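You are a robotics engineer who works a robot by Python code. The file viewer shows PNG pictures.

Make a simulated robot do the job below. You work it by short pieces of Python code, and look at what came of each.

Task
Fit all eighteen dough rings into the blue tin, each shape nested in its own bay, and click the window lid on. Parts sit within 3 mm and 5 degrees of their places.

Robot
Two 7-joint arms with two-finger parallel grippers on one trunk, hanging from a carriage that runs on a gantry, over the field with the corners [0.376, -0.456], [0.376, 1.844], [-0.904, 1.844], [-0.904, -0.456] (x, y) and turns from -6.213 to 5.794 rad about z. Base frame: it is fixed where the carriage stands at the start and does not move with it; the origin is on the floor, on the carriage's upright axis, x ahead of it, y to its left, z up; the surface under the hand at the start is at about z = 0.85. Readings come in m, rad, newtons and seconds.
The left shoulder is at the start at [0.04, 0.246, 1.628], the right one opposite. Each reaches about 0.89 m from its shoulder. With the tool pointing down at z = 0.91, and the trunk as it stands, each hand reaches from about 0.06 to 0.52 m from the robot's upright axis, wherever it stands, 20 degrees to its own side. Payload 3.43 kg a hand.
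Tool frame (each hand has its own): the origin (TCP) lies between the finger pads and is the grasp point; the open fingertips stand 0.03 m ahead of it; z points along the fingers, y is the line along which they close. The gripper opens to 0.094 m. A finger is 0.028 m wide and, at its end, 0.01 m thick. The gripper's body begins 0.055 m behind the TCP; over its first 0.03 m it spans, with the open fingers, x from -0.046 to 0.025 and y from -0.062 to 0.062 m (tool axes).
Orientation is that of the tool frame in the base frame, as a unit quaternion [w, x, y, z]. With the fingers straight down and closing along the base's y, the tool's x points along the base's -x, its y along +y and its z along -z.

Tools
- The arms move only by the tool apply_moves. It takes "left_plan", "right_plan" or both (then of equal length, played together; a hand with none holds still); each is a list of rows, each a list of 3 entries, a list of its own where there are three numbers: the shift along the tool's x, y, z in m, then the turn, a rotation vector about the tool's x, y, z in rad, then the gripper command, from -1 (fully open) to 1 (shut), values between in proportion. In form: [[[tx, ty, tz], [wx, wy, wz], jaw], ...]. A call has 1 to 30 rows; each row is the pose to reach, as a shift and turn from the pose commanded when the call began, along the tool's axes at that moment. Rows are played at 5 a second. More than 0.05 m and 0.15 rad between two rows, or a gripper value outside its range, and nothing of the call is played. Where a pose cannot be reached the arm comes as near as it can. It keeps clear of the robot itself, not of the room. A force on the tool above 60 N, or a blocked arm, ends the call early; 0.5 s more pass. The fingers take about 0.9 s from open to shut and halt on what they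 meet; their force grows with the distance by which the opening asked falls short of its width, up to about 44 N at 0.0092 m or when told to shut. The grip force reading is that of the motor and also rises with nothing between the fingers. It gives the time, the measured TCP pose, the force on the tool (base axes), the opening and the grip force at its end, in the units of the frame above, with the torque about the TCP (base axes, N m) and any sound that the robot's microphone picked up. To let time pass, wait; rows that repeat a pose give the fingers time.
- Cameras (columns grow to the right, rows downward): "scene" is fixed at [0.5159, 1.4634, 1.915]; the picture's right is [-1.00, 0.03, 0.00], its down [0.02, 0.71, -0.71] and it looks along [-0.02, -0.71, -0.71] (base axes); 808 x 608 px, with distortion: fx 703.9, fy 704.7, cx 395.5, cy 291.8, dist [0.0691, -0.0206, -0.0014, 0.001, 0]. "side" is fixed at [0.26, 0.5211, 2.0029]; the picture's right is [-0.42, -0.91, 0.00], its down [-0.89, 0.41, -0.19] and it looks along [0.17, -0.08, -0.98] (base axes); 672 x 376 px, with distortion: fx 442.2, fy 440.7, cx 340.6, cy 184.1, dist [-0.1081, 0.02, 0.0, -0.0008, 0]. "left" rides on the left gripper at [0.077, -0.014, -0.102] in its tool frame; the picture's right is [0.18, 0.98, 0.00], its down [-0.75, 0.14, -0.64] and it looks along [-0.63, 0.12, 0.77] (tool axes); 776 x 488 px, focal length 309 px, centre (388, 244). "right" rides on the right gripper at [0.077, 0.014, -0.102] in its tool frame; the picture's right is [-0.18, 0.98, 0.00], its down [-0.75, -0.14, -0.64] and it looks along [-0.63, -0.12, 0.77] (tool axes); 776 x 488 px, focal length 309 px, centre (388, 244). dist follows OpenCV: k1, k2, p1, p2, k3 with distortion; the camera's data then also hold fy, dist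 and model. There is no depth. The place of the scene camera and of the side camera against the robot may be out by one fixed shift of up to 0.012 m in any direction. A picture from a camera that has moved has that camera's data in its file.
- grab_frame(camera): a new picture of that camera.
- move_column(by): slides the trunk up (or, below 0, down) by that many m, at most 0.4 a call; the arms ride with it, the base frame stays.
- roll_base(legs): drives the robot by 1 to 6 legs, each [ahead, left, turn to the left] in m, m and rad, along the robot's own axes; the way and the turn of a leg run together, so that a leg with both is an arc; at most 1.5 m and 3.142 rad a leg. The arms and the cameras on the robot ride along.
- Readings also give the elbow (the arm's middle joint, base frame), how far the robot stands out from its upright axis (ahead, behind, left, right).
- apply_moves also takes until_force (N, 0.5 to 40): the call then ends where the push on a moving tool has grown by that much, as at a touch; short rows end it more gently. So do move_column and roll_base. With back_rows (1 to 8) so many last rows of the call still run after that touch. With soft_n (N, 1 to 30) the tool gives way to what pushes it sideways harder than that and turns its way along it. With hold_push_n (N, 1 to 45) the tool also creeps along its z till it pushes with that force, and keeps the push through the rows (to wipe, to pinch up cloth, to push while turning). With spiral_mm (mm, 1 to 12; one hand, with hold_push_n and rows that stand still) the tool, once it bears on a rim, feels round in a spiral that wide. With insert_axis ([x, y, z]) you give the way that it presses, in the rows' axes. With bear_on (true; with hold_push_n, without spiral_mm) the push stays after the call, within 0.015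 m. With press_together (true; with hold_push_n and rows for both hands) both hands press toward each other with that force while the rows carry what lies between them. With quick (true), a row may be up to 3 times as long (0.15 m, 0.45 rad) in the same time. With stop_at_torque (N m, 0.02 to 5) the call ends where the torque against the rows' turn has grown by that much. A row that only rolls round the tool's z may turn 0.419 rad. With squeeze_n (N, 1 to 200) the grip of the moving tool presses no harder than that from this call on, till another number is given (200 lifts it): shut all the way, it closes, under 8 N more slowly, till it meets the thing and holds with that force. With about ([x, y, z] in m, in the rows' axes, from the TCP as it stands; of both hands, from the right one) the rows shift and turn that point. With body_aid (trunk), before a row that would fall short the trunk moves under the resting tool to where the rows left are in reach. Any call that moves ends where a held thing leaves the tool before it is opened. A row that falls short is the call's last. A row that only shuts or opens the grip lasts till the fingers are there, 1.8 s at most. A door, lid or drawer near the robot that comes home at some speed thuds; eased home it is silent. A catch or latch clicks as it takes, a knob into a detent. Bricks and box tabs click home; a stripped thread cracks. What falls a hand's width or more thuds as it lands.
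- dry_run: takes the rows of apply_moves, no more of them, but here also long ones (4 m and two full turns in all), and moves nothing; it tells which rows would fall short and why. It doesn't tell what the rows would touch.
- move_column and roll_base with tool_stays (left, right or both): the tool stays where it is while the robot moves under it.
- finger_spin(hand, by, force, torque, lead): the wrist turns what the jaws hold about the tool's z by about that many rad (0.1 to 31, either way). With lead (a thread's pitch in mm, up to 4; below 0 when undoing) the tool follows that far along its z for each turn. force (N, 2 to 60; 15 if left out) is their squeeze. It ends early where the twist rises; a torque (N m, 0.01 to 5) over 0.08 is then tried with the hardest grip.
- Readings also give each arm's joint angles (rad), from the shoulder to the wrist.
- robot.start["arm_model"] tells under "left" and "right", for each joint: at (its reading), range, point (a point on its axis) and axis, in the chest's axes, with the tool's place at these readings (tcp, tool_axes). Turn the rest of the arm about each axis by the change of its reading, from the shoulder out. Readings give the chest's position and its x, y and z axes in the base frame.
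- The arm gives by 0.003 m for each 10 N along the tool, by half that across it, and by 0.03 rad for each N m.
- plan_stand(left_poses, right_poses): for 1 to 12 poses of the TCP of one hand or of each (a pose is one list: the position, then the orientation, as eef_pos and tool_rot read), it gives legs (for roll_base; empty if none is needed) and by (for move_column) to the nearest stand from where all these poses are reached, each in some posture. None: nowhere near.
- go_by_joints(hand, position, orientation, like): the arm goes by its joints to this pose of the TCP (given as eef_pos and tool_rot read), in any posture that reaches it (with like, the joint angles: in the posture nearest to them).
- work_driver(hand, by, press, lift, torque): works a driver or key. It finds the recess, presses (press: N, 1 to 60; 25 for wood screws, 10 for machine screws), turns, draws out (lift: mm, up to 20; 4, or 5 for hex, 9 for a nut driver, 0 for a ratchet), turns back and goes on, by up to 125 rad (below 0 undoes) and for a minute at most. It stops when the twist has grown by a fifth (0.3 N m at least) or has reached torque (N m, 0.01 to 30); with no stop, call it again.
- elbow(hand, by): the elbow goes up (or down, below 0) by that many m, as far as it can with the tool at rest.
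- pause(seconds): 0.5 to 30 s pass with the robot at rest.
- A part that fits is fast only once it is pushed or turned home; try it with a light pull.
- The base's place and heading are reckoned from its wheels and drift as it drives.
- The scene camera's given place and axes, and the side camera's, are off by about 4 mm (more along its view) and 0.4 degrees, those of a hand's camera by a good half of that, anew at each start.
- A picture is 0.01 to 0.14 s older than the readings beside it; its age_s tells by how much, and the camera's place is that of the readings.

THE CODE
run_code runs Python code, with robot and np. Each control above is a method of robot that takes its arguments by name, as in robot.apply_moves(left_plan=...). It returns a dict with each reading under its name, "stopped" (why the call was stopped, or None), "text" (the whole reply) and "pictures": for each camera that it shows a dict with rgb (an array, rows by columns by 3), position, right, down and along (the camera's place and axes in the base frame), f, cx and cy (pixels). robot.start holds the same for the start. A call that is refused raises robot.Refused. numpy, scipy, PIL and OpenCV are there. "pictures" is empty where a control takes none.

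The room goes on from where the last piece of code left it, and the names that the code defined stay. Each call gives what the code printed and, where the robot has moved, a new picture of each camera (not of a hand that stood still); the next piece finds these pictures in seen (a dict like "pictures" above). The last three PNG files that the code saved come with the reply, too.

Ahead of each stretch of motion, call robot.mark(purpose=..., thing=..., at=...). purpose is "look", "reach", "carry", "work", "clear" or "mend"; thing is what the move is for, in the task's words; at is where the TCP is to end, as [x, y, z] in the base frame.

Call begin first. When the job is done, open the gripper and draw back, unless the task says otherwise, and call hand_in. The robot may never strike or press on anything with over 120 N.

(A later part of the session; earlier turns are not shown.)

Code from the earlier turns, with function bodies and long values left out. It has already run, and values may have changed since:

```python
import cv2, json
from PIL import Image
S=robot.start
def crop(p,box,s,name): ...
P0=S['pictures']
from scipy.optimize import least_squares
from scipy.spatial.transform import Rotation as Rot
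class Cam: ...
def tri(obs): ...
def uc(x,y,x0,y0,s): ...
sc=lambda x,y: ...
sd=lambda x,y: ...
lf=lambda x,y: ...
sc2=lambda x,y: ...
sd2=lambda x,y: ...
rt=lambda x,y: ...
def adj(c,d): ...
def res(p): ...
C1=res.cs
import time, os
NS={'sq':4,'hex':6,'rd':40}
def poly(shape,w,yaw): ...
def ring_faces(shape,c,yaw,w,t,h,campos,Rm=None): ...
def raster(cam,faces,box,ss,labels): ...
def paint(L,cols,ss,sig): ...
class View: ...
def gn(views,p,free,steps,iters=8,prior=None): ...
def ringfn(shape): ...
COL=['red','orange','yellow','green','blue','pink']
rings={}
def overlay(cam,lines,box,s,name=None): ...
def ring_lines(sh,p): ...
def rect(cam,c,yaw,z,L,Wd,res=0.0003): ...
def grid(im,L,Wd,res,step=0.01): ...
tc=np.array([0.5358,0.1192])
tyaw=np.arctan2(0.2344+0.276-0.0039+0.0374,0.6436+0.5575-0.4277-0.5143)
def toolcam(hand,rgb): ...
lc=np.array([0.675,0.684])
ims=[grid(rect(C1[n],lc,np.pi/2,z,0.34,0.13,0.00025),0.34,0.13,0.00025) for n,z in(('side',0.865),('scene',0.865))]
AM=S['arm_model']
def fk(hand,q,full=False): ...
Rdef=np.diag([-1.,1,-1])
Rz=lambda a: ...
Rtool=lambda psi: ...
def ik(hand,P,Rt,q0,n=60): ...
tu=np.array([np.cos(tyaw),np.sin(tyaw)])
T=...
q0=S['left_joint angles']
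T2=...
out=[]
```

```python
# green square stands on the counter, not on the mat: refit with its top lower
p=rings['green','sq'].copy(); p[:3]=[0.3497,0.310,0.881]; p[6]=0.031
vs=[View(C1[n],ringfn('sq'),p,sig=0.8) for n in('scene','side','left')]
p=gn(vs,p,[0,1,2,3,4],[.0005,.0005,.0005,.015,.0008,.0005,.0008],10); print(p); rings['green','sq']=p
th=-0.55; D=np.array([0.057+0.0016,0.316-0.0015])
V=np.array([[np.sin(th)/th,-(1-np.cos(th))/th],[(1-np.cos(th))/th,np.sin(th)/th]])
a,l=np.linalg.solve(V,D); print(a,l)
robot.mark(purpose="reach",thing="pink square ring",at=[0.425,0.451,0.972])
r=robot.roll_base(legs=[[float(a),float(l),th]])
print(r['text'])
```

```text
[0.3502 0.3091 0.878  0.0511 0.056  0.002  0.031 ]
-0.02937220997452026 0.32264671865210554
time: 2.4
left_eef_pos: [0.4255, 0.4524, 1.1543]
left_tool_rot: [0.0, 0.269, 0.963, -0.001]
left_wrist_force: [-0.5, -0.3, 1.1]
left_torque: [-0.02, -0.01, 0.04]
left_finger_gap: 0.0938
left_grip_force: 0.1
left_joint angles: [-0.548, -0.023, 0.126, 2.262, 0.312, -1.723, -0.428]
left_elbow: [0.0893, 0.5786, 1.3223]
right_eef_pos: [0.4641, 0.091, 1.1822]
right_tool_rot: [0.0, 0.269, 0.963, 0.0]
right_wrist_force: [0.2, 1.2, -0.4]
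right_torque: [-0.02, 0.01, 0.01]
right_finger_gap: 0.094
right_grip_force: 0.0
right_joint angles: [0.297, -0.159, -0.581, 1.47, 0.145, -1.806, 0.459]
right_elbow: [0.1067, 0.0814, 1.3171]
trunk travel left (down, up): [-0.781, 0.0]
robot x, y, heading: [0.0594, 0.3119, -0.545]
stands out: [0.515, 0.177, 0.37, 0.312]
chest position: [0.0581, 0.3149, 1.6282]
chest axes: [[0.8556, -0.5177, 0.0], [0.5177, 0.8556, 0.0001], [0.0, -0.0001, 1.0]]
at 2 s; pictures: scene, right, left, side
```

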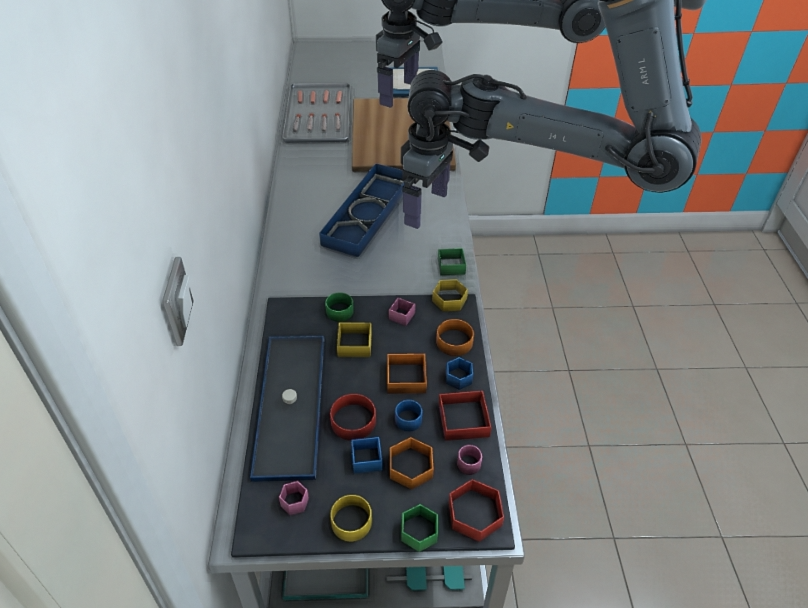

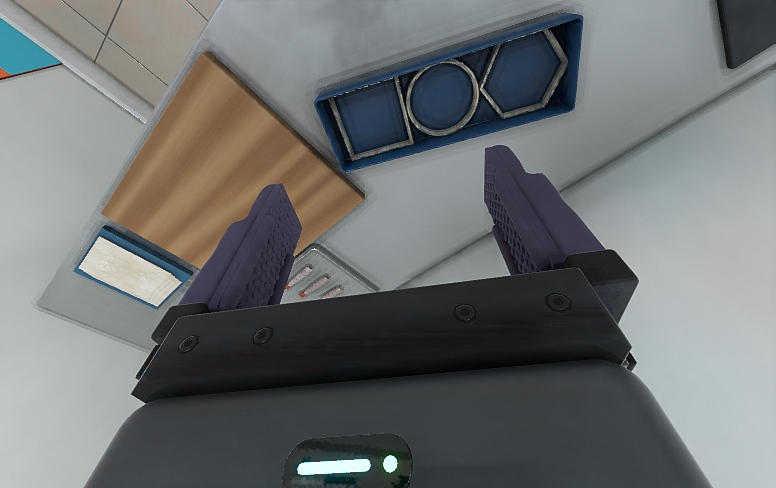

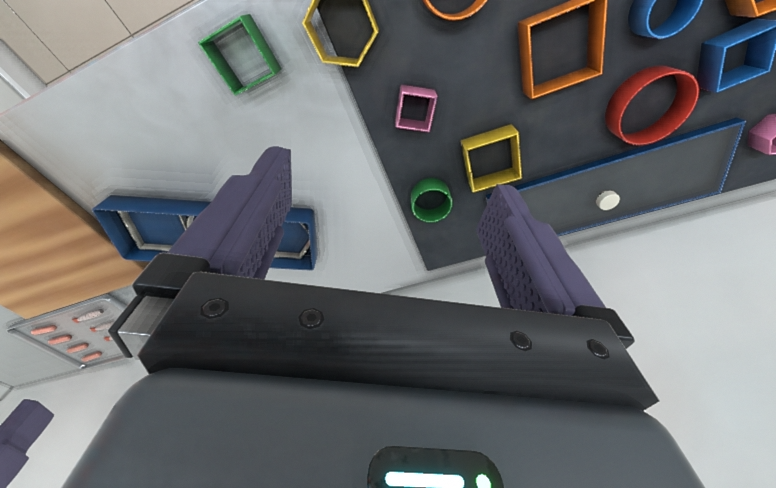

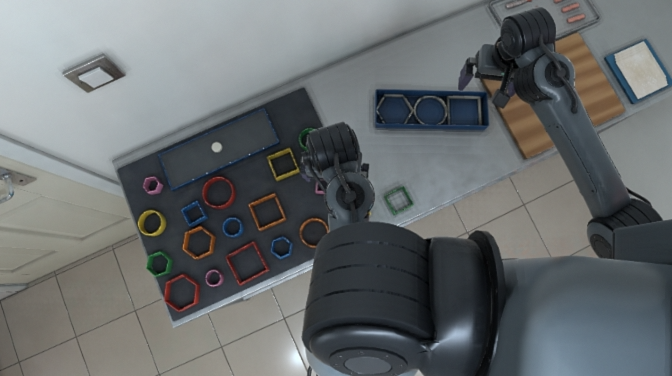

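```python
LOG=[dict(r=S,pics=P0,tag='start')]
LOG.append(dict(r=r,pics=dict(seen),tag='rolled'))
robot.mark(purpose="reach",thing="pink square ring",at=[0.425,0.452,0.974])
r=robot.move_column(by=-0.18)
print(r['text'])
```

```text
time: 5.2
left_eef_pos: [0.4244, 0.4541, 0.9743]
left_tool_rot: [0.0, 0.269, 0.963, -0.001]
left_wrist_force: [1.1, -0.1, -0.3]
left_torque: [-0.04, 0.0, 0.01]
left_finger_gap: 0.0938
left_grip_force: 0.0
left_joint angles: [-0.548, -0.021, 0.124, 2.264, 0.314, -1.724, -0.428]
left_elbow: [0.0882, 0.5784, 1.1439]
right_eef_pos: [0.464, 0.0912, 1.001]
right_tool_rot: [0.0, 0.269, 0.963, 0.0]
right_wrist_force: [-1.0, 0.9, 0.3]
right_torque: [0.0, 0.02, 0.0]
right_finger_gap: 0.094
right_grip_force: 0.2
right_joint angles: [0.295, -0.161, -0.576, 1.473, 0.129, -1.808, 0.469]
right_elbow: [0.1068, 0.0794, 1.1373]
trunk travel left (down, up): [-0.601, 0.18]
robot x, y, heading: [0.0596, 0.3124, -0.545]
stands out: [0.515, 0.177, 0.37, 0.312]
chest position: [0.0579, 0.3152, 1.448]
chest axes: [[0.8554, -0.518, 0.0], [0.518, 0.8554, 0.0], [0.0, 0.0, 1.0]]
at 5 s; pictures: scene, right, left, side
```

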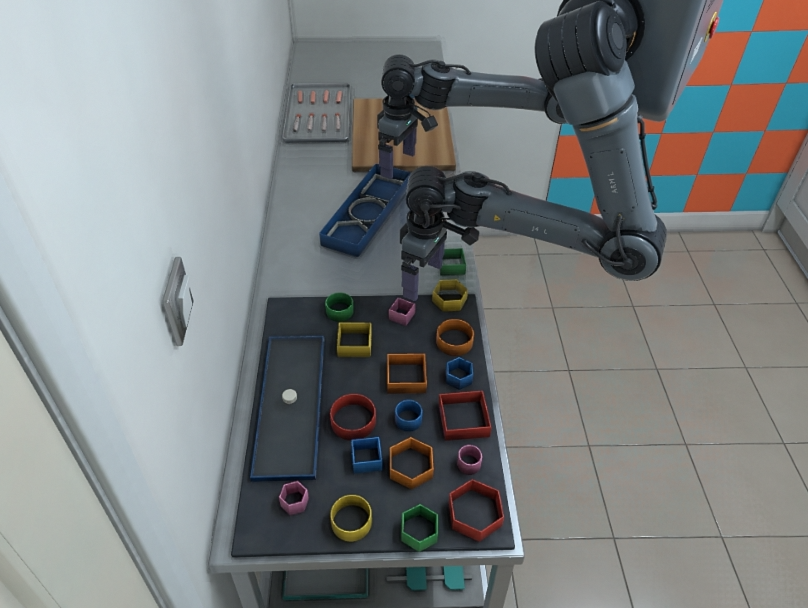

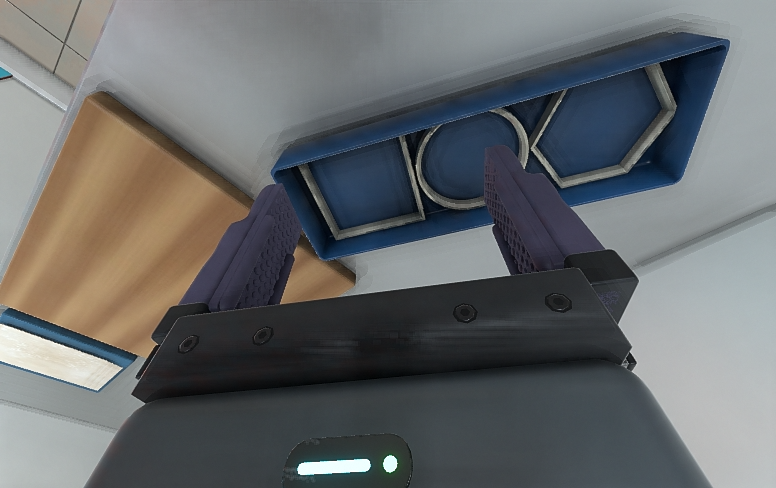

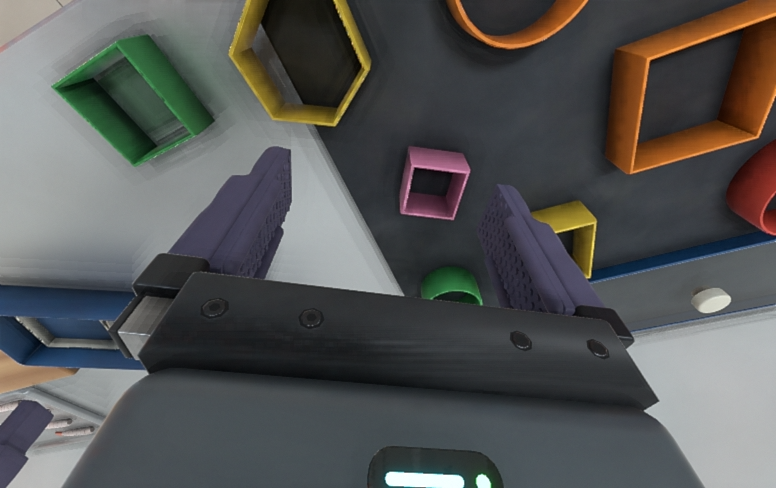

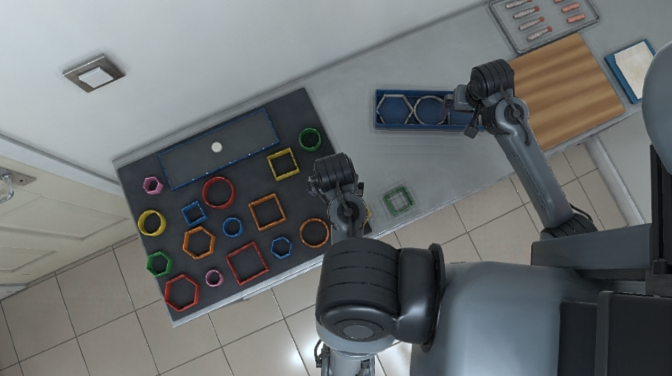

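```python
LOG.append(dict(r=r,pics=dict(seen),tag='lowered'))
def pose(r,h):
    q=r[h+'_tool_rot']; return np.array(r[h+'_eef_pos']),Rot.from_quat([q[1],q[2],q[3],q[0]]).as_matrix()
for L in LOG:
    for h in('left','right'):
        P,R=pose(L['r'],h); c=Cam(L['pics'][h])
        q=np.array(L['r'][h+'_joint angles']); pf,Rf=fk(h,q)
        Rc=np.array(L['r']['chest axes']).T; pf=Rc@pf+L['r']['chest position']
        print(L['tag'],h,'cam',c.pos,'in tool',(c.pos-P)@R,'along',(c.R@R)[2],'fk-eef',pf-P)
    print(L['pics']['scene']['position'],L['pics']['side']['position'])
crop(seen['right'],(260,20,740,270),3.2,'a.png')
crop(seen['left'],(380,125,500,235),10,'b.png')
crop(seen['left'],(40,0,390,180),4,'c.png')
```

```text
start left cam [0.166  0.2936 1.255 ] in tool [ 0.0768 -0.0135 -0.1003] along [-0.6292  0.1203  0.7679] fk-eef [-0.0008  0.0009 -0.0003]
start right cam [0.3863 0.0335 1.2836] in tool [ 0.0775  0.0158 -0.1029] along [-0.6323 -0.1195  0.7654] fk-eef [-0.0012  0.0007  0.0013]
[0.5159 1.4634 1.915 ] [0.26   0.5211 2.0029]
rolled left cam [0.3519 0.4809 1.255 ] in tool [ 0.0777 -0.014  -0.1007] along [-0.6302  0.1196  0.7672] fk-eef [-0.0003  0.0001  0.0002]
rolled right cam [0.4068 0.1441 1.2834] in tool [ 0.0765  0.0157 -0.1012] along [-0.6303 -0.1173  0.7674] fk-eef [-0.0003 -0.     -0.0004]
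[0.5159 1.4634 1.915 ] [0.26   0.5211 2.0029]
lowered left cam [0.3526 0.4806 1.0761] in tool [ 0.0751 -0.0147 -0.1018] along [-0.6316  0.1185  0.7662] fk-eef [ 0.0008 -0.0018  0.0008]
lowered right cam [0.4047 0.1435 1.1049] in tool [ 0.0778  0.014  -0.1039] along [-0.6315 -0.1177  0.7664] fk-eef [-0.0007  0.0004  0.0014]
[0.5159 1.4634 1.915 ] [0.26   0.5211 2.0029]
at 5 s; pictures: a.png, b.png, c.png
```

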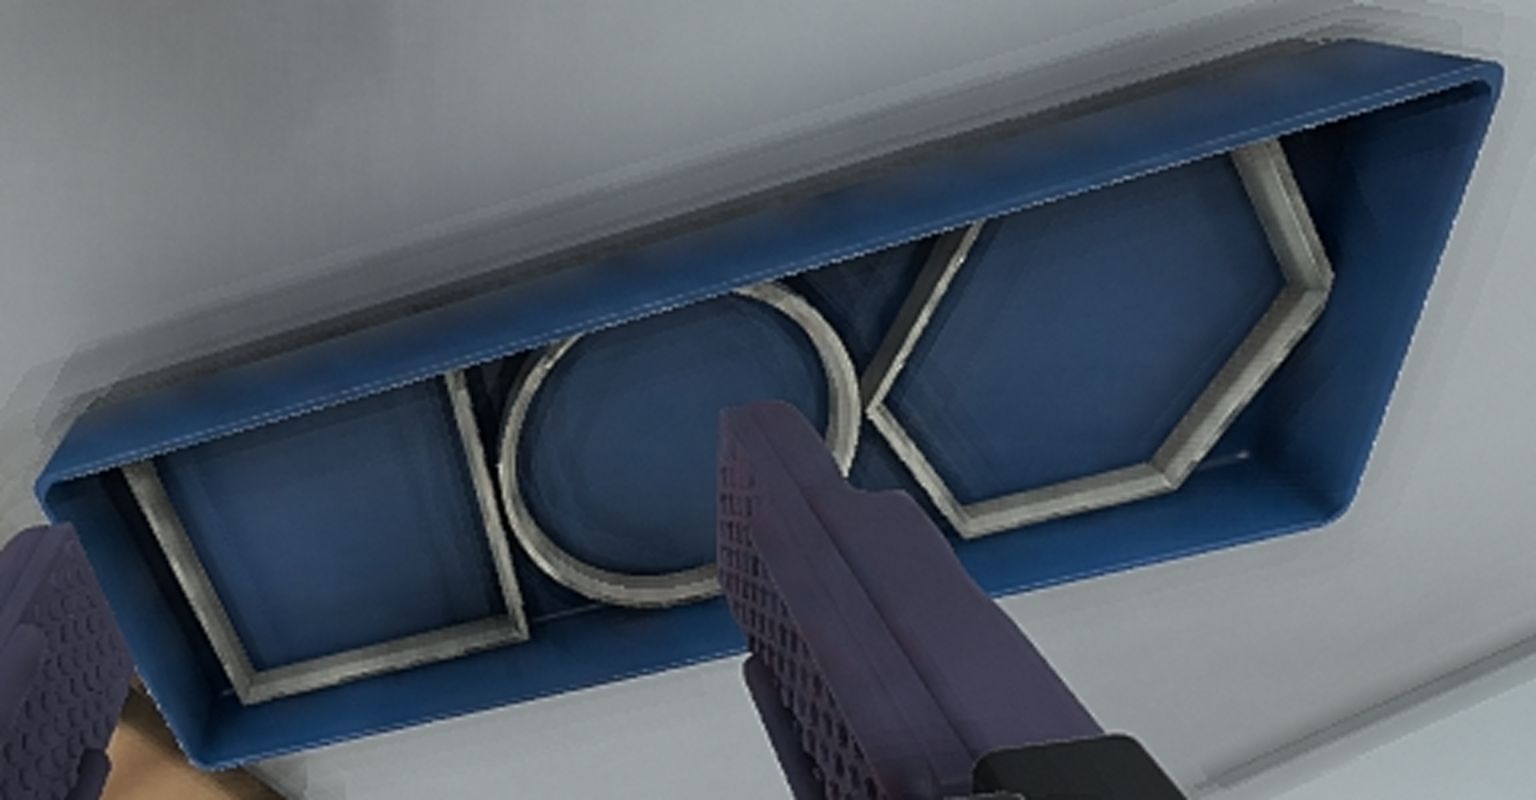

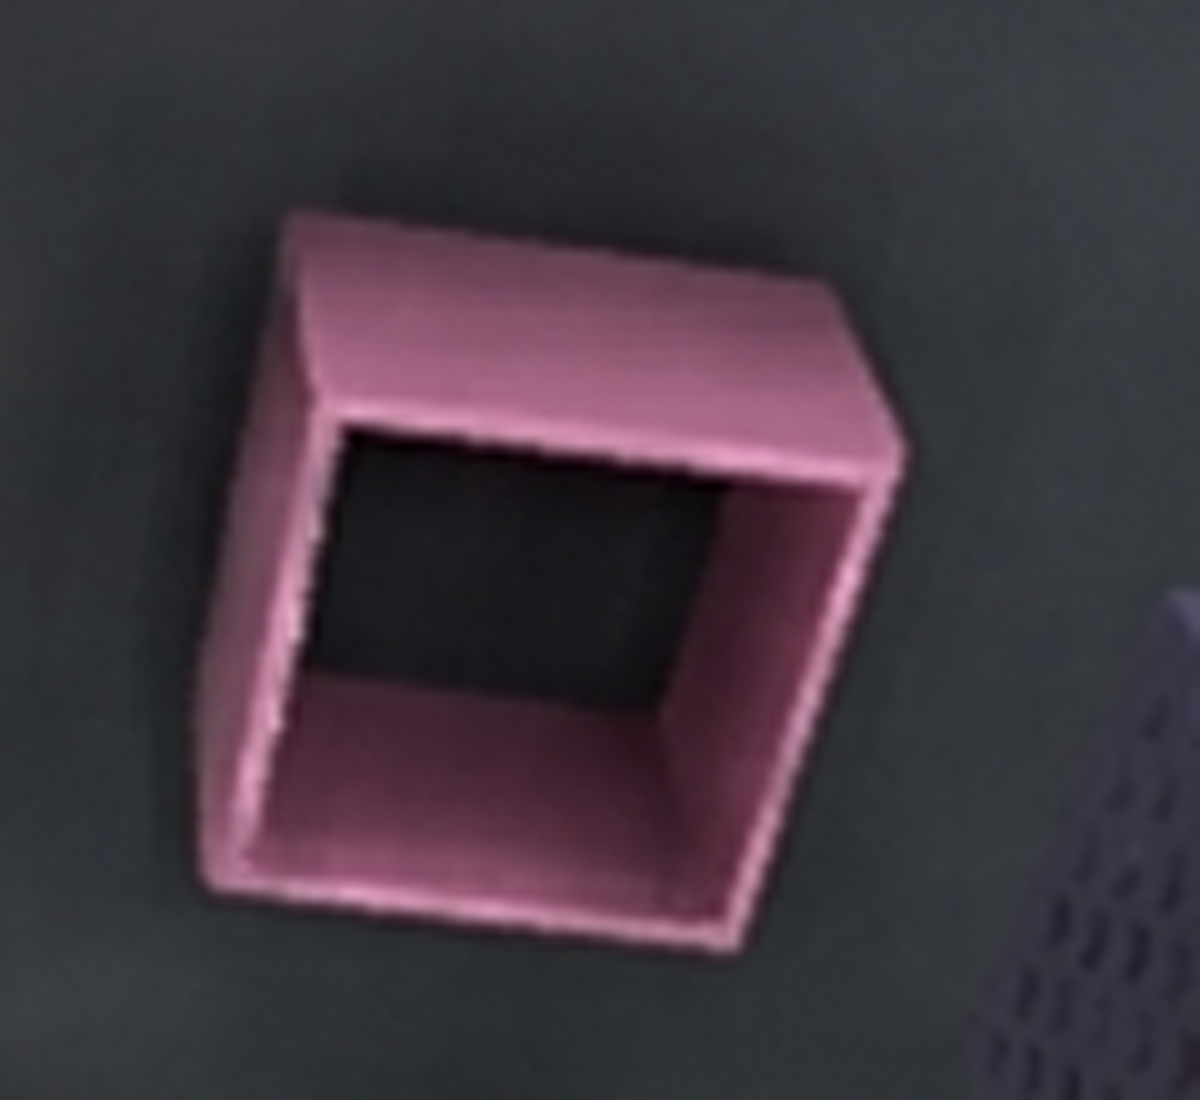

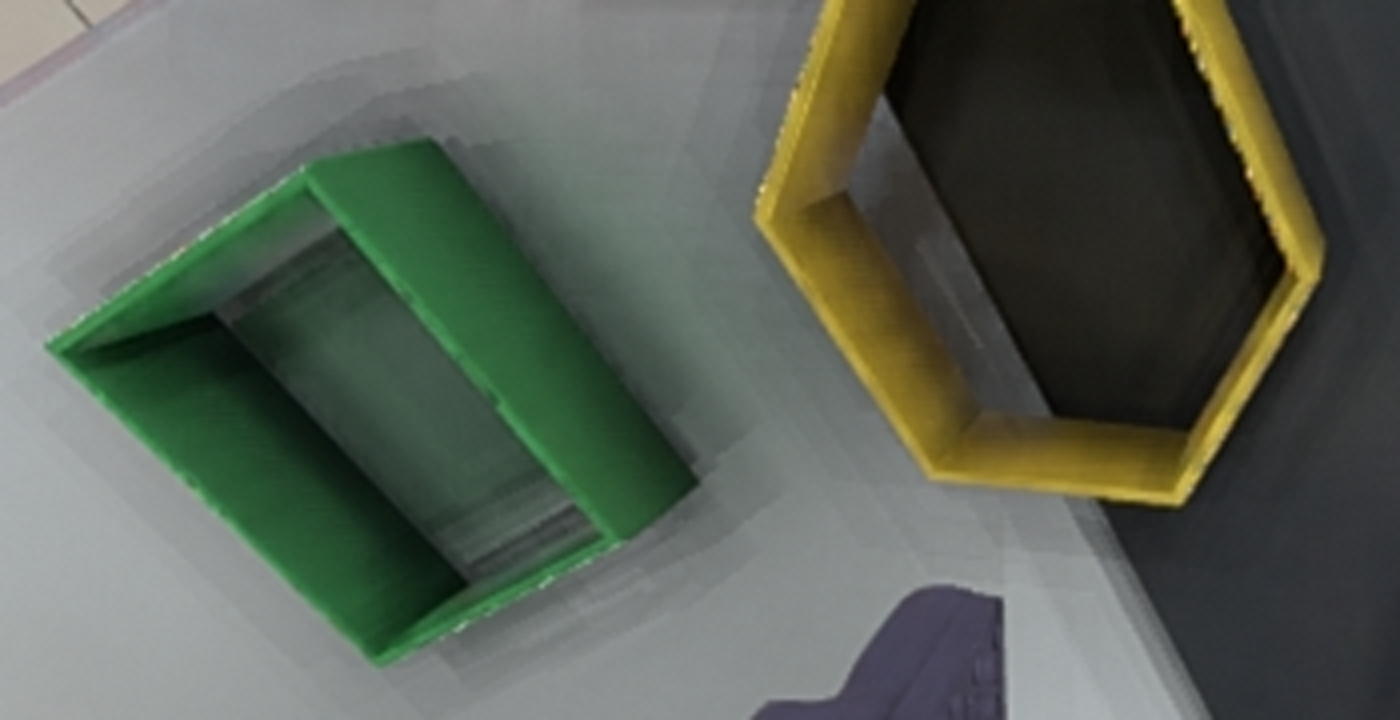

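```python
from scipy.special import ndtr
from scipy.ndimage import map_coordinates
def normals(shape,w):
    if shape=='box': return np.array([[1,0],[0,1],[-1,0],[0,-1.]]),np.array([w[0],w[1],w[0],w[1]])/2
    n=NS[shape] if shape!='rd' else 32; a=np.arange(n)*2*np.pi/n
    return np.c_[np.cos(a),np.sin(a)],np.full(n,w/2)
class Body:
    """hollow prism; c = centre of the TOP, R = axes; t=None solid"""
    def __init__(s,shape,c,R,w,t,h): s.shape,s.c,s.R,s.w,s.t,s.h=shape,np.array(c,float),R,w,t,h
    def hit(s,X,C,grow=0.0):
        o=(X-s.c)@s.R; d=(C-X)@s.R; d=d/np.linalg.norm(d,axis=1,keepdims=True)
        N,off=normals(s.shape,s.w)
        def span(N,off,o,d):
            den=d@N.T; num=off-o@N.T; den=np.where(np.abs(den)<1e-9,1e-9,den); q=num/den
            return np.where(den<0,q,-1e9).max(1),np.where(den>0,q,1e9).min(1)
        a0,a1=span(N,off+grow,o[:,:2],d[:,:2])
        z0,z1=span(np.array([[1.],[-1]]),np.array([grow,s.h+grow]),o[:,2:],d[:,2:])
        s0=np.maximum(np.maximum(a0,z0),0.0002); s1=np.minimum(a1,z1); h=s1>s0
        if s.t is not None:
            i0,i1=span(N,off-s.t-grow,o[:,:2],d[:,:2]); h&=~((i0<=s0)&(i1>=s1))
        return h
def perim(shape,w,step,trim=0.003):
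    """samples: normal angle, offset along the face"""
    if shape=='rd':
        n=max(12,int(np.pi*w/step)); return np.arange(n)*2*np.pi/n,np.zeros(n)
    A=[];Sx=[]; n=4 if shape in('sq','box') else 6
    for k in range(n):
        L=(w[1] if k%2==0 else w[0]) if shape=='box' else w*np.tan(np.pi/n)
        tr=trim*(2 if shape=='box' else 1)
        m=max(2,int((L-2*tr)/step)+1); Sx+=list(np.linspace(-L/2+tr,L/2-tr,m)); A+=[k*2*np.pi/n]*m
    return np.array(A),np.array(Sx)
def bpts(b,A,Sx,inset,dz):
    half=np.where(np.abs(np.cos(A))>.5,b.w[0],b.w[1])/2 if b.shape=='box' else b.w/2
    rr=half-inset*b.t
    return np.c_[rr*np.cos(A)-Sx*np.sin(A),rr*np.sin(A)+Sx*np.cos(A),-dz*b.h*np.ones(len(A))]@b.R.T+b.c
def measure(cam,b,occ,kinds=('rim','bo','bi'),srch=3.0,sig=0.6,step=None,mask=None,minc=10,mg=2.0):
    """returns rows: A,Sx,inset,dz,u,v,nx,ny,weight"""
    dist=np.linalg.norm(cam.pos-b.c); mpp=dist/cam.f
    step=step or max(0.003,2.5*mpp)
    A,Sx=perim(b.shape,b.w,step,max(0.003,2*mpp)); out=[]
    if not hasattr(cam,'f32') or cam.f32[0] is not cam.rgb: cam.f32=(cam.rgb,cam.rgb.astype(np.float32))
    img=cam.f32[1]; Hh,Ww=img.shape[:2]
    nrm=np.c_[np.cos(A),np.sin(A),0*A]@b.R.T; tng=np.c_[-np.sin(A),np.cos(A),0*A]@b.R.T
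    for kind in kinds:
        ins,dz={'rim':(.5,0),'bo':(0,1),'bi':(1,1),'to':(0,0),'ti':(1,0)}[kind]
        X=bpts(b,A,Sx,ins,dz); V=cam.pos-X; facing=np.sum(nrm*V,1)/np.linalg.norm(V,axis=1)
        ok=((X-cam.pos)@cam.R[2])>0.03
        if kind=='bo': ok&=facing>0.08
        if kind=='bi': ok&=facing<-0.08
        if kind=='to': ok&=facing<-0.02
        if kind=='ti': ok&=facing>0.02
        up=b.R[:,2]; Xv=X+up*0.0004+nrm*(0.0004 if kind=='bo' else -0.0004 if kind=='bi' else 0)
        ok&=~b.hit(Xv,cam.pos)
        e=mg*mpp
        for o in occ:
            if o is b: continue
            ok&=~o.hit(Xv,cam.pos)
            if dz==0: ok&=~o.hit(Xv+nrm*e+up*.0002,cam.pos)|(o.c[2]<b.c[2]+0.002); ok&=~o.hit(Xv-nrm*e+up*.0002,cam.pos)|(o.c[2]<b.c[2]+0.002)
            else: ok&=~o.hit(Xv+up*e*1.5,cam.pos)&~o.hit(Xv+nrm*e*(1 if kind=='bo' else -1),cam.pos)
        if kind=='bi': ok&=~b.hit(Xv-nrm*e*1.5,cam.pos)
        uv=cam.proj(X); ok&=(uv[:,0]>5)&(uv[:,0]<Ww-6)&(uv[:,1]>5)&(uv[:,1]<Hh-6)
        if mask is not None:
            ii=np.clip(np.round(uv).astype(int),0,[Ww-1,Hh-1]); ok&=mask[ii[:,1],ii[:,0]]
        idx=np.where(ok)[0]
        if not len(idx): continue
        uv=uv[idx]; t2=cam.proj(X[idx]+tng[idx]*.001)-uv; t2/=np.linalg.norm(t2,axis=1,keepdims=True); n2=np.c_[-t2[:,1],t2[:,0]]
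        hw=np.abs(np.sum((cam.proj(X[idx]+nrm[idx]*b.t/2)-uv)*n2,1)) if kind=='rim' else np.zeros(len(idx))
        ds=0.25; ext=1.75; Wn=int((hw.max()+ext)/ds)+1; Sn=int(srch/ds); sgrid=np.arange(-Wn-Sn,Wn+Sn+1)*ds
        prof=0
        for tt in(-1.2,-.4,.4,1.2):
            Pq=(uv[:,None]+n2[:,None]*sgrid[None,:,None]+t2[:,None]*tt).astype(np.float32)
            prof=prof+cv2.remap(img,Pq[...,0],Pq[...,1],cv2.INTER_CUBIC,borderMode=cv2.BORDER_REPLICATE)/4
        x=np.arange(-Wn,Wn+1)*ds
        win=np.lib.stride_tricks.sliding_window_view(prof,2*Wn+1,axis=1)   # n,shift,3,x
        wt=(np.abs(x)[None]<=hw[:,None]+ext).astype(float)
        lo=ndtr((x[None]+hw[:,None])/sig); hi=ndtr((x[None]-hw[:,None])/sig)
        B=np.stack([1-lo,lo-hi,hi],-1) if kind=='rim' else np.stack([1-lo,lo],-1)
        Bw=B*wt[...,None]; G=np.linalg.inv(np.einsum('nxa,nxb->nab',Bw,B)+1e-6*np.eye(B.shape[-1]))
        pr=np.einsum('nscx,nxa->nsca',win,Bw); co=np.einsum('nsca,nab->nscb',pr,G)
        tot=np.einsum('nscx,nx->ns',win**2,wt); nW=wt.sum(1)[:,None]
        sse=(tot-np.einsum('nsca,nsca->ns',co,pr))/nW
        var=(tot-(np.einsum('nscx,nx->nsc',win,wt)**2).sum(-1)/nW)/nW
        sc_=var-2.0*sse
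        if kind=='rim':
            lum=co.sum(2); sc_=np.where(lum[...,1]>np.minimum(lum[...,0],lum[...,2])+6,sc_,np.minimum(sc_,0))
            sc_=np.where(lum[...,1]>np.maximum(lum[...,0],lum[...,2]),sc_,sc_*0.4)
        sh=np.arange(-Sn,Sn+1)*ds
        k=(sc_*np.exp(-.5*(sh/srch)**2)).argmax(1); ar=np.arange(len(k))
        # refine on the residual near the best place
        cost=sse/(var+4)
        for _ in range(4):
            kk=np.clip(k,1,2*Sn-1); k=np.where(cost[ar,kk-1]<cost[ar,kk],kk-1,np.where(cost[ar,kk+1]<cost[ar,kk],kk+1,kk))
        good=(k>0)&(k<2*Sn); k=np.clip(k,1,2*Sn-1)
        c0,c1,c2=cost[ar,k-1],cost[ar,k],cost[ar,k+1]; dd=np.clip(.5*(c0-c2)/np.maximum(c0-2*c1+c2,1e-9),-1,1)
        off=sh[k]+dd*ds; good&=(np.sqrt(var[ar,k])>minc/2)&(c1<0.3)
        w_=np.clip(np.sqrt(var[ar,k])/20,0.3,1)*(1 if dz==0 else 0.6)
        m=np.c_[A[idx],Sx[idx],np.full(len(idx),ins),np.full(len(idx),dz),uv+n2*off[:,None],n2,w_][good]; out.append(m)
    return np.concatenate(out) if out else np.zeros((0,9))
def eres(cam,b,m):
    if not len(m): return np.zeros(0)
    return np.sum((cam.proj(bpts(b,m[:,0],m[:,1],m[:,2],m[:,3]))-m[:,4:6])*m[:,6:8],1)*m[:,8]
def fingers(P,R,g,m=0.001):
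    o=[]
    for s in(-1,1):
        o.append(Body('box',P+R@[0,s*(g/2+.005),0.031+m],R,(0.028+2*m,0.010+2*m),None,0.035))
        o.append(Body('box',P+R@[0,s*(g/2+.006),0.005+m],R,(0.029+2*m,0.020+2*m),None,0.07))
    return o
MASK={}
for h,pts in(('left',[(0,300),(100,300),(130,262),(195,264),(630,305),(776,400),(776,488),(0,488)]),('right',[(0,400),(150,300),(570,245),(640,245),(660,330),(776,400),(776,488),(0,488)])):
    m=np.ones((488,776),np.uint8); cv2.fillPoly(m,[np.array(pts)],0); MASK[h]=m>0
def show(cam,items,box,s,name=None):
    x0,y0,x1,y1=box
    im=cv2.resize(cam.rgb[y0:y1,x0:x1],None,fx=s,fy=s,interpolation=cv2.INTER_CUBIC).copy()
    f=lambda uv:np.round(((uv-[x0,y0]+.5)*s-.5)*16).astype(np.int32)
    for b,m in items:
        A,Sx=perim(b.shape,b.w,0.004,0.0)
        for ins,dz,col in((0,0,(255,255,255)),(1,0,(255,255,255)),(0,1,(0,255,255))):
            if b.t is None and ins: continue
            bb=b if b.t is not None else Body(b.shape,b.c,b.R,b.w,0,b.h)
            cv2.polylines(im,[f(cam.proj(bpts(bb,A,Sx*(1 if ins==0 or b.shape=='box' else 1-2*b.t/b.w),ins,dz)))],True,col,1,cv2.LINE_AA,4)
        if m is not None:
            for q in f(m[:,4:6]): cv2.circle(im,tuple(int(v) for v in q),28,(255,0,255),-1,cv2.LINE_AA,4)
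    if name: Image.fromarray(im).save(name)
    return im
# first look: the pink square in the close picture
cam=Cam(LOG[2]['pics']['left']); p=rings['pink','sq']
mk=lambda x:Body('sq',x[:3],Rz(x[3]),x[4],x[5],x[6])
x=np.array([*cam.onz(uc(558,680,380,125,10),0.889),p[3],0.0395,0.002,0.032]); print(x[:3],p[:3])
for srch in(5,3,2):
    m=measure(cam,mk(x),[],srch=srch)
    fr=[0,1,2,3,6]
    def f(d):
        y=x.copy();y[fr]+=d; return eres(cam,mk(y),m)
    o=least_squares(f,np.zeros(len(fr)),loss='soft_l1',f_scale=.3,x_scale=[.001,.001,.001,.02,.001]); x[fr]+=o.x; print(x,len(m),np.std(o.fun))
show(cam,[(mk(x),m)],(380,125,500,235),10,'a.png');
```

```text
[0.4674 0.4722 0.889 ] [0.4649 0.4689 0.8881]
[ 0.4682  0.471   0.8881 -0.4996  0.0395  0.002   0.0294] 89 1.084155544990135
[ 0.468   0.4709  0.8885 -0.5021  0.0395  0.002   0.0295] 88 0.3251542442811328
[ 0.468   0.4709  0.8885 -0.5009  0.0395  0.002   0.0296] 86 0.18134724815148404
at 5 s; pictures: a.png
```

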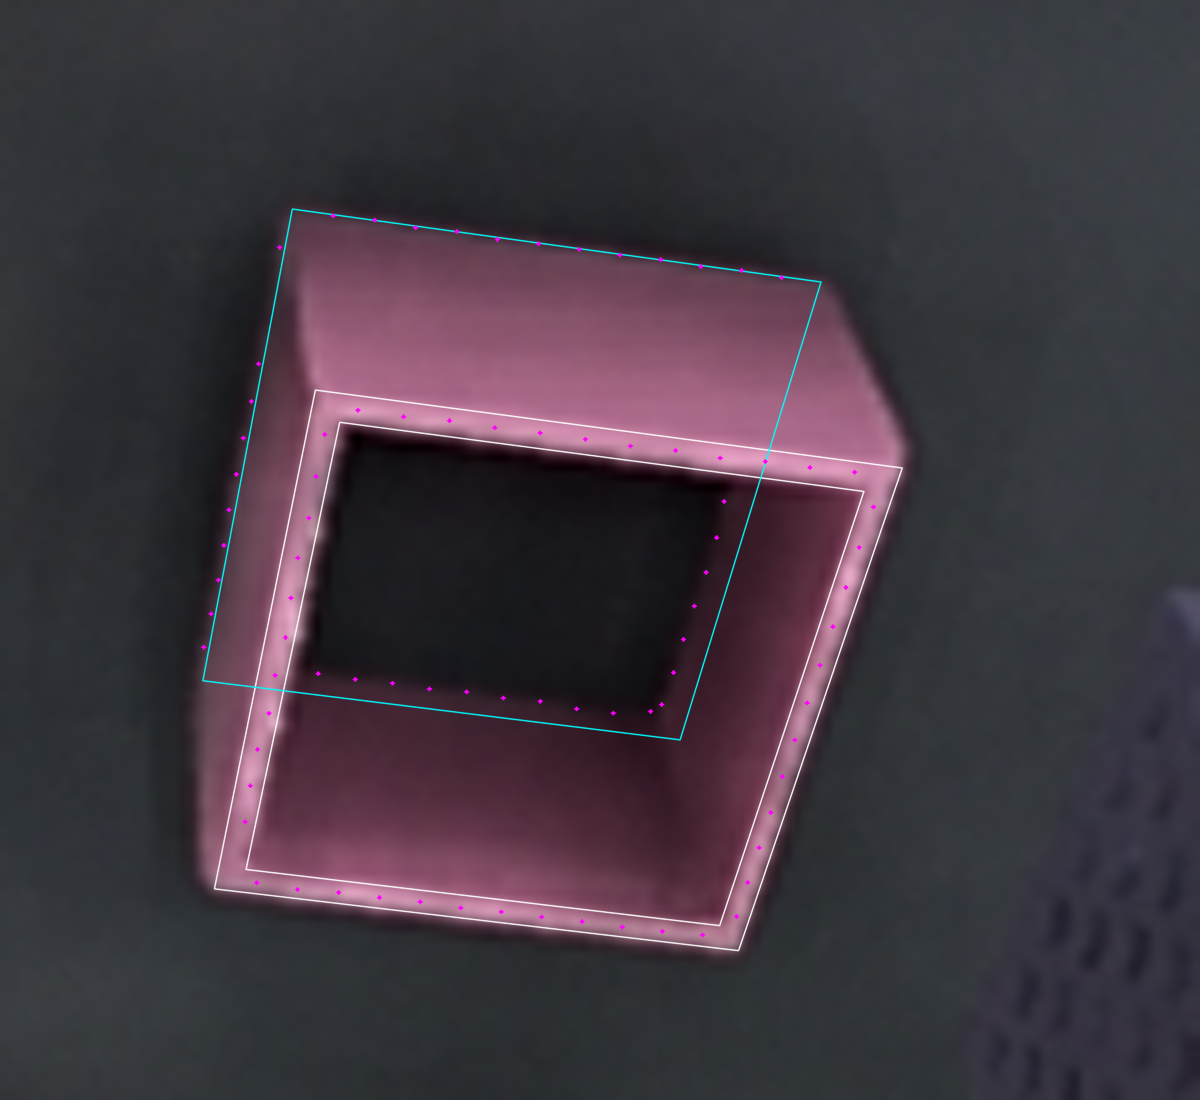

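```python
HE0={}
for h,s in(('left',-1),('right',1)):
    pos=np.array([0.077,0.014*s,-0.102]); Rs=[Cam(L['pics'][h]).R@pose(L['r'],h)[1] for L in LOG]
    HE0[h]=(pos,Rot.from_matrix(np.array(Rs)).mean().as_matrix())
def toolpose(r,pic,h):
    """mean of the three noisy readings of one rest pose"""
    P,R=pose(r,h); Ps=[P];Rs=[R]
    pf,Rf=fk(h,np.array(r[h+'_joint angles'])); Rc=np.array(r['chest axes']).T
    if pic is not None:
        c=Cam(pic); R2=c.R.T@HE0[h][1]; Rs.append(R2); Ps.append(c.pos-R2@HE0[h][0])
    Ps.append(Rc@pf+r['chest position'])
    return np.mean(Ps,0),Rot.from_matrix(np.array(Rs)).mean().as_matrix()
def rv(v): return cv2.Rodrigues(np.asarray(v,float))[0]
def handcam(pic,P,R,h,he):
    c=Cam(pic) if isinstance(pic,dict) else pic.copy()
    c.pos=P+R@(HE0[h][0]+he[:3]); c.R=HE0[h][1]@rv(he[3:6]).T@R.T; return c
class Pars:
    def __init__(s): s.v={};s.mu={};s.sd={}
    def add(s,k,v,sd,mu=None):
        s.v[k]=np.array(v,float).ravel(); s.mu[k]=s.v[k].copy() if mu is None else np.array(mu,float).ravel(); s.sd[k]=np.broadcast_to(np.array(sd,float),s.v[k].shape).copy()
def solve(PP,blocks,free=None,iters=4,sp=0.35):
    """blocks: (keys, fn(v)->pixel residuals)"""
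    keys=[k for k in (free or PP.v)]; ix={};n=0
    for k in keys: ix[k]=np.arange(n,n+len(PP.v[k])); n+=len(PP.v[k])
    for it in range(iters):
        H=np.zeros((n,n));g=np.zeros(n);al=[]
        for k in keys: H[ix[k],ix[k]]+=1/PP.sd[k]**2; g[ix[k]]+=(PP.v[k]-PP.mu[k])/PP.sd[k]**2
        for ks,fn in blocks:
            r0=fn(PP.v)
            if not len(r0): continue
            J=[];I=[]
            for k in ks:
                if k not in ix: continue
                for i in range(len(PP.v[k])):
                    if PP.sd[k][i]<2e-6: continue
                    PP.v[k][i]+=1e-5; J.append((fn(PP.v)-r0)/1e-5); PP.v[k][i]-=1e-5; I.append(ix[k][i])
            al.append(r0)
            if not J: continue
            J=np.array(J).T; w=1/(1+(r0/0.4)**2)/sp**2
            H[np.ix_(I,I)]+=J.T@(J*w[:,None]); g[I]+=J.T@(r0*w)
        dx=-np.linalg.solve(H,g)
        for k in keys: PP.v[k]+=dx[ix[k]]
    sdv=np.sqrt(np.diag(np.linalg.inv(H))); PP.post={k:sdv[ix[k]] for k in keys}
    al=np.concatenate(al); return len(al),round(float(1.48*np.median(np.abs(al))),3)
PP=Pars()
for h in('left','right'): PP.add('he_'+h,np.zeros(6),[.002]*3+[.004]*3)
PP.add('drift',[0,0,0],[.005,.005,.01])
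for n in('scene','side'): PP.add('cam_'+n,np.zeros(6),[.006]*3+[.006]*3)
PP.add('dims',[0.0397,0.008,0.002,0.030],[.001,.0003,.0003,.002])
PP.add('z',[0.8885,0.879],0.004)
for k,p in rings.items(): PP.add(k,[p[0]+.002,p[1]+.001,p[3]],[.01,.01,.1])
PP.add('tin',[tc[0]+.001,tc[1]+.001,0.888,tyaw],[.01,.01,.005,.05])
PP.add('tind',[0.304,0.098,0.002,0.038],[.004,.003,.0005,.003])
PP.add('bays',[-0.0935,0,0.0995],0.003)
PP.add('rib',[0.092,0.004,0.024,0.011,0.4],[.002,.0015,.003,.003,.3])
BAY={'sq':0,'rd':1,'hex':2}
def ringw(v,col): return v['dims'][0]+v['dims'][1]*(5-COL.index(col))
def body(v,k):
    if k=='tin': t=v['tin'];d=v['tind']; return Body('box',t[:3],Rz(t[3]),(d[0],d[1]),d[2],d[3])
    if k[0]=='rib':
        t=v['tin'];R=Rz(t[3]);d=v['rib']; sh=k[1]
        return Body(sh,t[:3]+R@[v['bays'][BAY[sh]],0,-d[2]],R@Rz(np.pi/2),d[0],d[1],d[3])
    p=v[k]; return Body(k[1],[p[0],p[1],v['z'][1 if k==('green','sq') else 0]],Rz(p[2]),ringw(v,k[0]),v['dims'][2],v['dims'][3])
def bkeys(k): return ['tin','tind'] if k=='tin' else ['tin','bays','rib'] if k[0]=='rib' else [k,'z','dims']
RIBS=[('rib',s) for s in BAY]
def ribfix(v,m):
    m=m.copy(); m[(m[:,2]==1)&(m[:,3]==0),2]=v['rib'][4]; return m
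SHOTS=[]
def addshot(r,pic,h,start=False,skip=()):
    P,R=toolpose(r,pic,h); key='shot%d'%len(SHOTS); PP.add(key,np.zeros(6),[.0006]*3+[.0012]*3)
    s=dict(key=key,h=h,P=P,R=R,cam=Cam(pic),g=r[h+'_finger_gap'],start=start,skip=set(skip),keys=[key,'he_'+h]+(['drift'] if start else [])); SHOTS.append(s); return s
def shotpose(v,s):
    d=v[s['key']]; P=s['P']+d[:3]; R=rv(d[3:])@s['R']
    if s['start']: D=Rz(v['drift'][2]); P=D@P+[*v['drift'][:2],0]; R=D@R
    return P,R
def shotcam(v,s):
    if s['h'] in('scene','side'):
        c=s['cam'].copy(); d=v['cam_'+s['h']]; c.pos=c.pos+d[:3]; c.R=c.R@rv(d[3:]).T; return c
    return handcam(s['cam'],*shotpose(v,s),s['h'],v['he_'+s['h']])
for n in('scene','side'): SHOTS.append(dict(h=n,cam=C1[n],keys=['cam_'+n],skip=set(),key=None))
for i,L in enumerate(LOG):
    for h in('left','right'): addshot(L['r'],L['pics'][h],h,start=i==0)
def remeasure(s,srch):
    v=PP.v; cam=shotcam(v,s); ks=[k for k in list(rings)+['tin']+RIBS if k not in s['skip']]
    B={k:body(v,k) for k in ks}; hand=s['h'] in MASK
    fo=fingers(*shotpose(v,s),s['g'],0.003) if hand else []
    s['m']={}
    for k,b in B.items():
        uv=cam.proj(b.c)
        if (b.c-cam.pos)@cam.R[2]<0.03 or not(-150<uv[0]<930 and -150<uv[1]<750): continue
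        near=[o for kk,o in B.items() if kk!=k and np.linalg.norm(o.c-b.c)<(0.13 if kk!='tin' else 0.25)]
        kinds=('to','ti','bi') if k[0]=='rib' else ('rim','bo') if k=='tin' else ('rim','bo','bi')
        if not hand and k[0]=='rib': continue
        if not hand and k!='tin': kinds=('rim',)
        m=measure(cam,b,near+fo,kinds,srch=srch,mask=MASK.get(s['h']),sig=0.6 if hand else 0.7)
        if len(m)>5: s['m'][k]=m
def blocks(shots):
    bl=[]
    for s in shots:
        for k,m in s['m'].items():
            wt=np.sqrt(min(1,40/len(m))) if k!='tin' else np.sqrt(min(1,80/len(m)))
            bl.append((s['keys']+bkeys(k),lambda v,s=s,k=k,m=m,wt=wt:wt*eres(shotcam(v,s),body(v,k),ribfix(v,m) if k[0]=='rib' else m)))
    return bl
t0=time.time()
for srch in(4,3,2,1.5):
    for s in SHOTS: remeasure(s,srch if s['h'] in MASK else min(srch,2))
    print(solve(PP,blocks(SHOTS),iters=3),round(time.time()-t0,1))
for k in PP.v: print(k,PP.v[k],PP.post[k])
for s,nme,box,z in((SHOTS[7],'a.png',(260,20,740,270),3.2),(SHOTS[4],'b.png',(180,0,776,240),2.6),(SHOTS[6],'c.png',(30,0,776,300),2)):
    show(shotcam(PP.v,s),[(body(PP.v,k),m) for k,m in s['m'].items()],box,z,nme)
```

```text
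(5400, 0.201) 4.9
(5560, 0.137) 9.4
(5575, 0.132) 13.2
(5423, 0.125) 17.5
he_left [-0.0017 -0.0009  0.0003 -0.0009  0.0011  0.0023] [0.0012 0.0012 0.0012 0.0008 0.0009 0.0021]
he_right [ 0.0013  0.0007  0.0007 -0.002  -0.0111 -0.0032] [0.0013 0.0014 0.0012 0.0011 0.0014 0.0021]
drift [-0.0007  0.0003 -0.0022] [0.001 0.001 0.001]
cam_scene [ 0.0019  0.0032  0.0013 -0.001  -0.0001 -0.0001] [0.0025 0.0024 0.0022 0.0007 0.0008 0.002 ]
cam_side [-0.0037  0.0025 -0.0002 -0.0019 -0.0047  0.0013] [0.0027 0.0018 0.0021 0.0012 0.0022 0.002 ]
dims [0.0393 0.008  0.0021 0.0293] [0.0001 0.     0.0001 0.0001]
z [0.8898 0.8798] [0.0013 0.0014]
('red', 'sq') [0.3645 0.7278 0.0723] [0.0013 0.0013 0.0038]
('orange', 'sq') [ 0.4638  0.6305 -0.0129] [0.0012 0.0012 0.0027]
('yellow', 'sq') [ 0.5629  0.5436 -0.0348] [0.0012 0.0012 0.0036]
('green', 'sq') [0.3514 0.3094 0.0414] [0.0012 0.0012 0.003 ]
('blue', 'sq') [0.5383 0.805  0.0946] [0.0014 0.0014 0.005 ]
('pink', 'sq') [ 0.4671  0.4698 -0.5043] [0.0012 0.0012 0.0043]
('red', 'rd') [0.5626 0.7263 0.014 ] [0.0013 0.0013 0.0864]
('orange', 'rd') [ 0.365   0.5425 -0.0181] [0.0012 0.0012 0.0232]
('yellow', 'rd') [ 0.5623  0.9178 -0.0324] [0.0015 0.0016 0.0334]
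('green', 'rd') [0.5951 0.4529 0.0079] [0.0013 0.0012 0.0989]
('blue', 'rd') [ 0.4637  0.7261 -0.038 ] [0.0013 0.0013 0.0372]
('pink', 'rd') [ 0.3645  0.8182 -0.0486] [0.0014 0.0014 0.0507]
('red', 'hex') [0.3641 0.9086 0.0423] [0.0015 0.0015 0.0061]
('orange', 'hex') [ 0.4634  0.8219 -0.0151] [0.0014 0.0014 0.0059]
('yellow', 'hex') [0.3652 0.4247 0.5803] [0.0012 0.0012 0.004 ]
('green', 'hex') [ 0.4551  0.9368 -0.0685] [0.0015 0.0016 0.0091]
('blue', 'hex') [ 0.3647  0.6328 -0.0452] [0.0012 0.0012 0.0115]
('pink', 'hex') [0.656  0.8815 0.5574] [0.0016 0.0016 0.0277]
tin [0.5382 0.12   0.8905 1.1256] [0.0014 0.0014 0.0013 0.0021]
tind [0.3034 0.099  0.0013 0.0365] [0.0007 0.0003 0.0003 0.0003]
bays [-0.0939 -0.0002  0.0996] [0.0002 0.0001 0.0002]
rib [0.091  0.0047 0.0251 0.0085 0.784 ] [0.0002 0.0001 0.0002 0.0003 0.0261]
shot2 [ 0.0004  0.0004  0.0001 -0.0004 -0.0001  0.0013] [0.0005 0.0005 0.0004 0.0007 0.0009 0.001 ]
shot3 [-0.0005 -0.0003  0.0007  0.0012 -0.     -0.0005] [0.0005 0.0005 0.0004 0.001  0.0011 0.001 ]
shot4 [-0.0003 -0.0001 -0.0001  0.0002 -0.001  -0.0001] [0.0004 0.0004 0.0004 0.0007 0.0009 0.0008]
shot5 [-0.0009  0.0002 -0.0006 -0.0006 -0.0004  0.0001] [0.0004 0.0004 0.0004 0.001  0.001  0.0009]
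shot6 [-0.0001 -0.0002  0.      0.0004  0.0009 -0.0014] [0.0004 0.0004 0.0004 0.0008 0.0009 0.0008]
shot7 [ 0.0014  0.     -0.0002 -0.0008  0.0001  0.0006] [0.0004 0.0004 0.0004 0.0009 0.001  0.0009]
at 5 s; pictures: a.png, b.png, c.png
```

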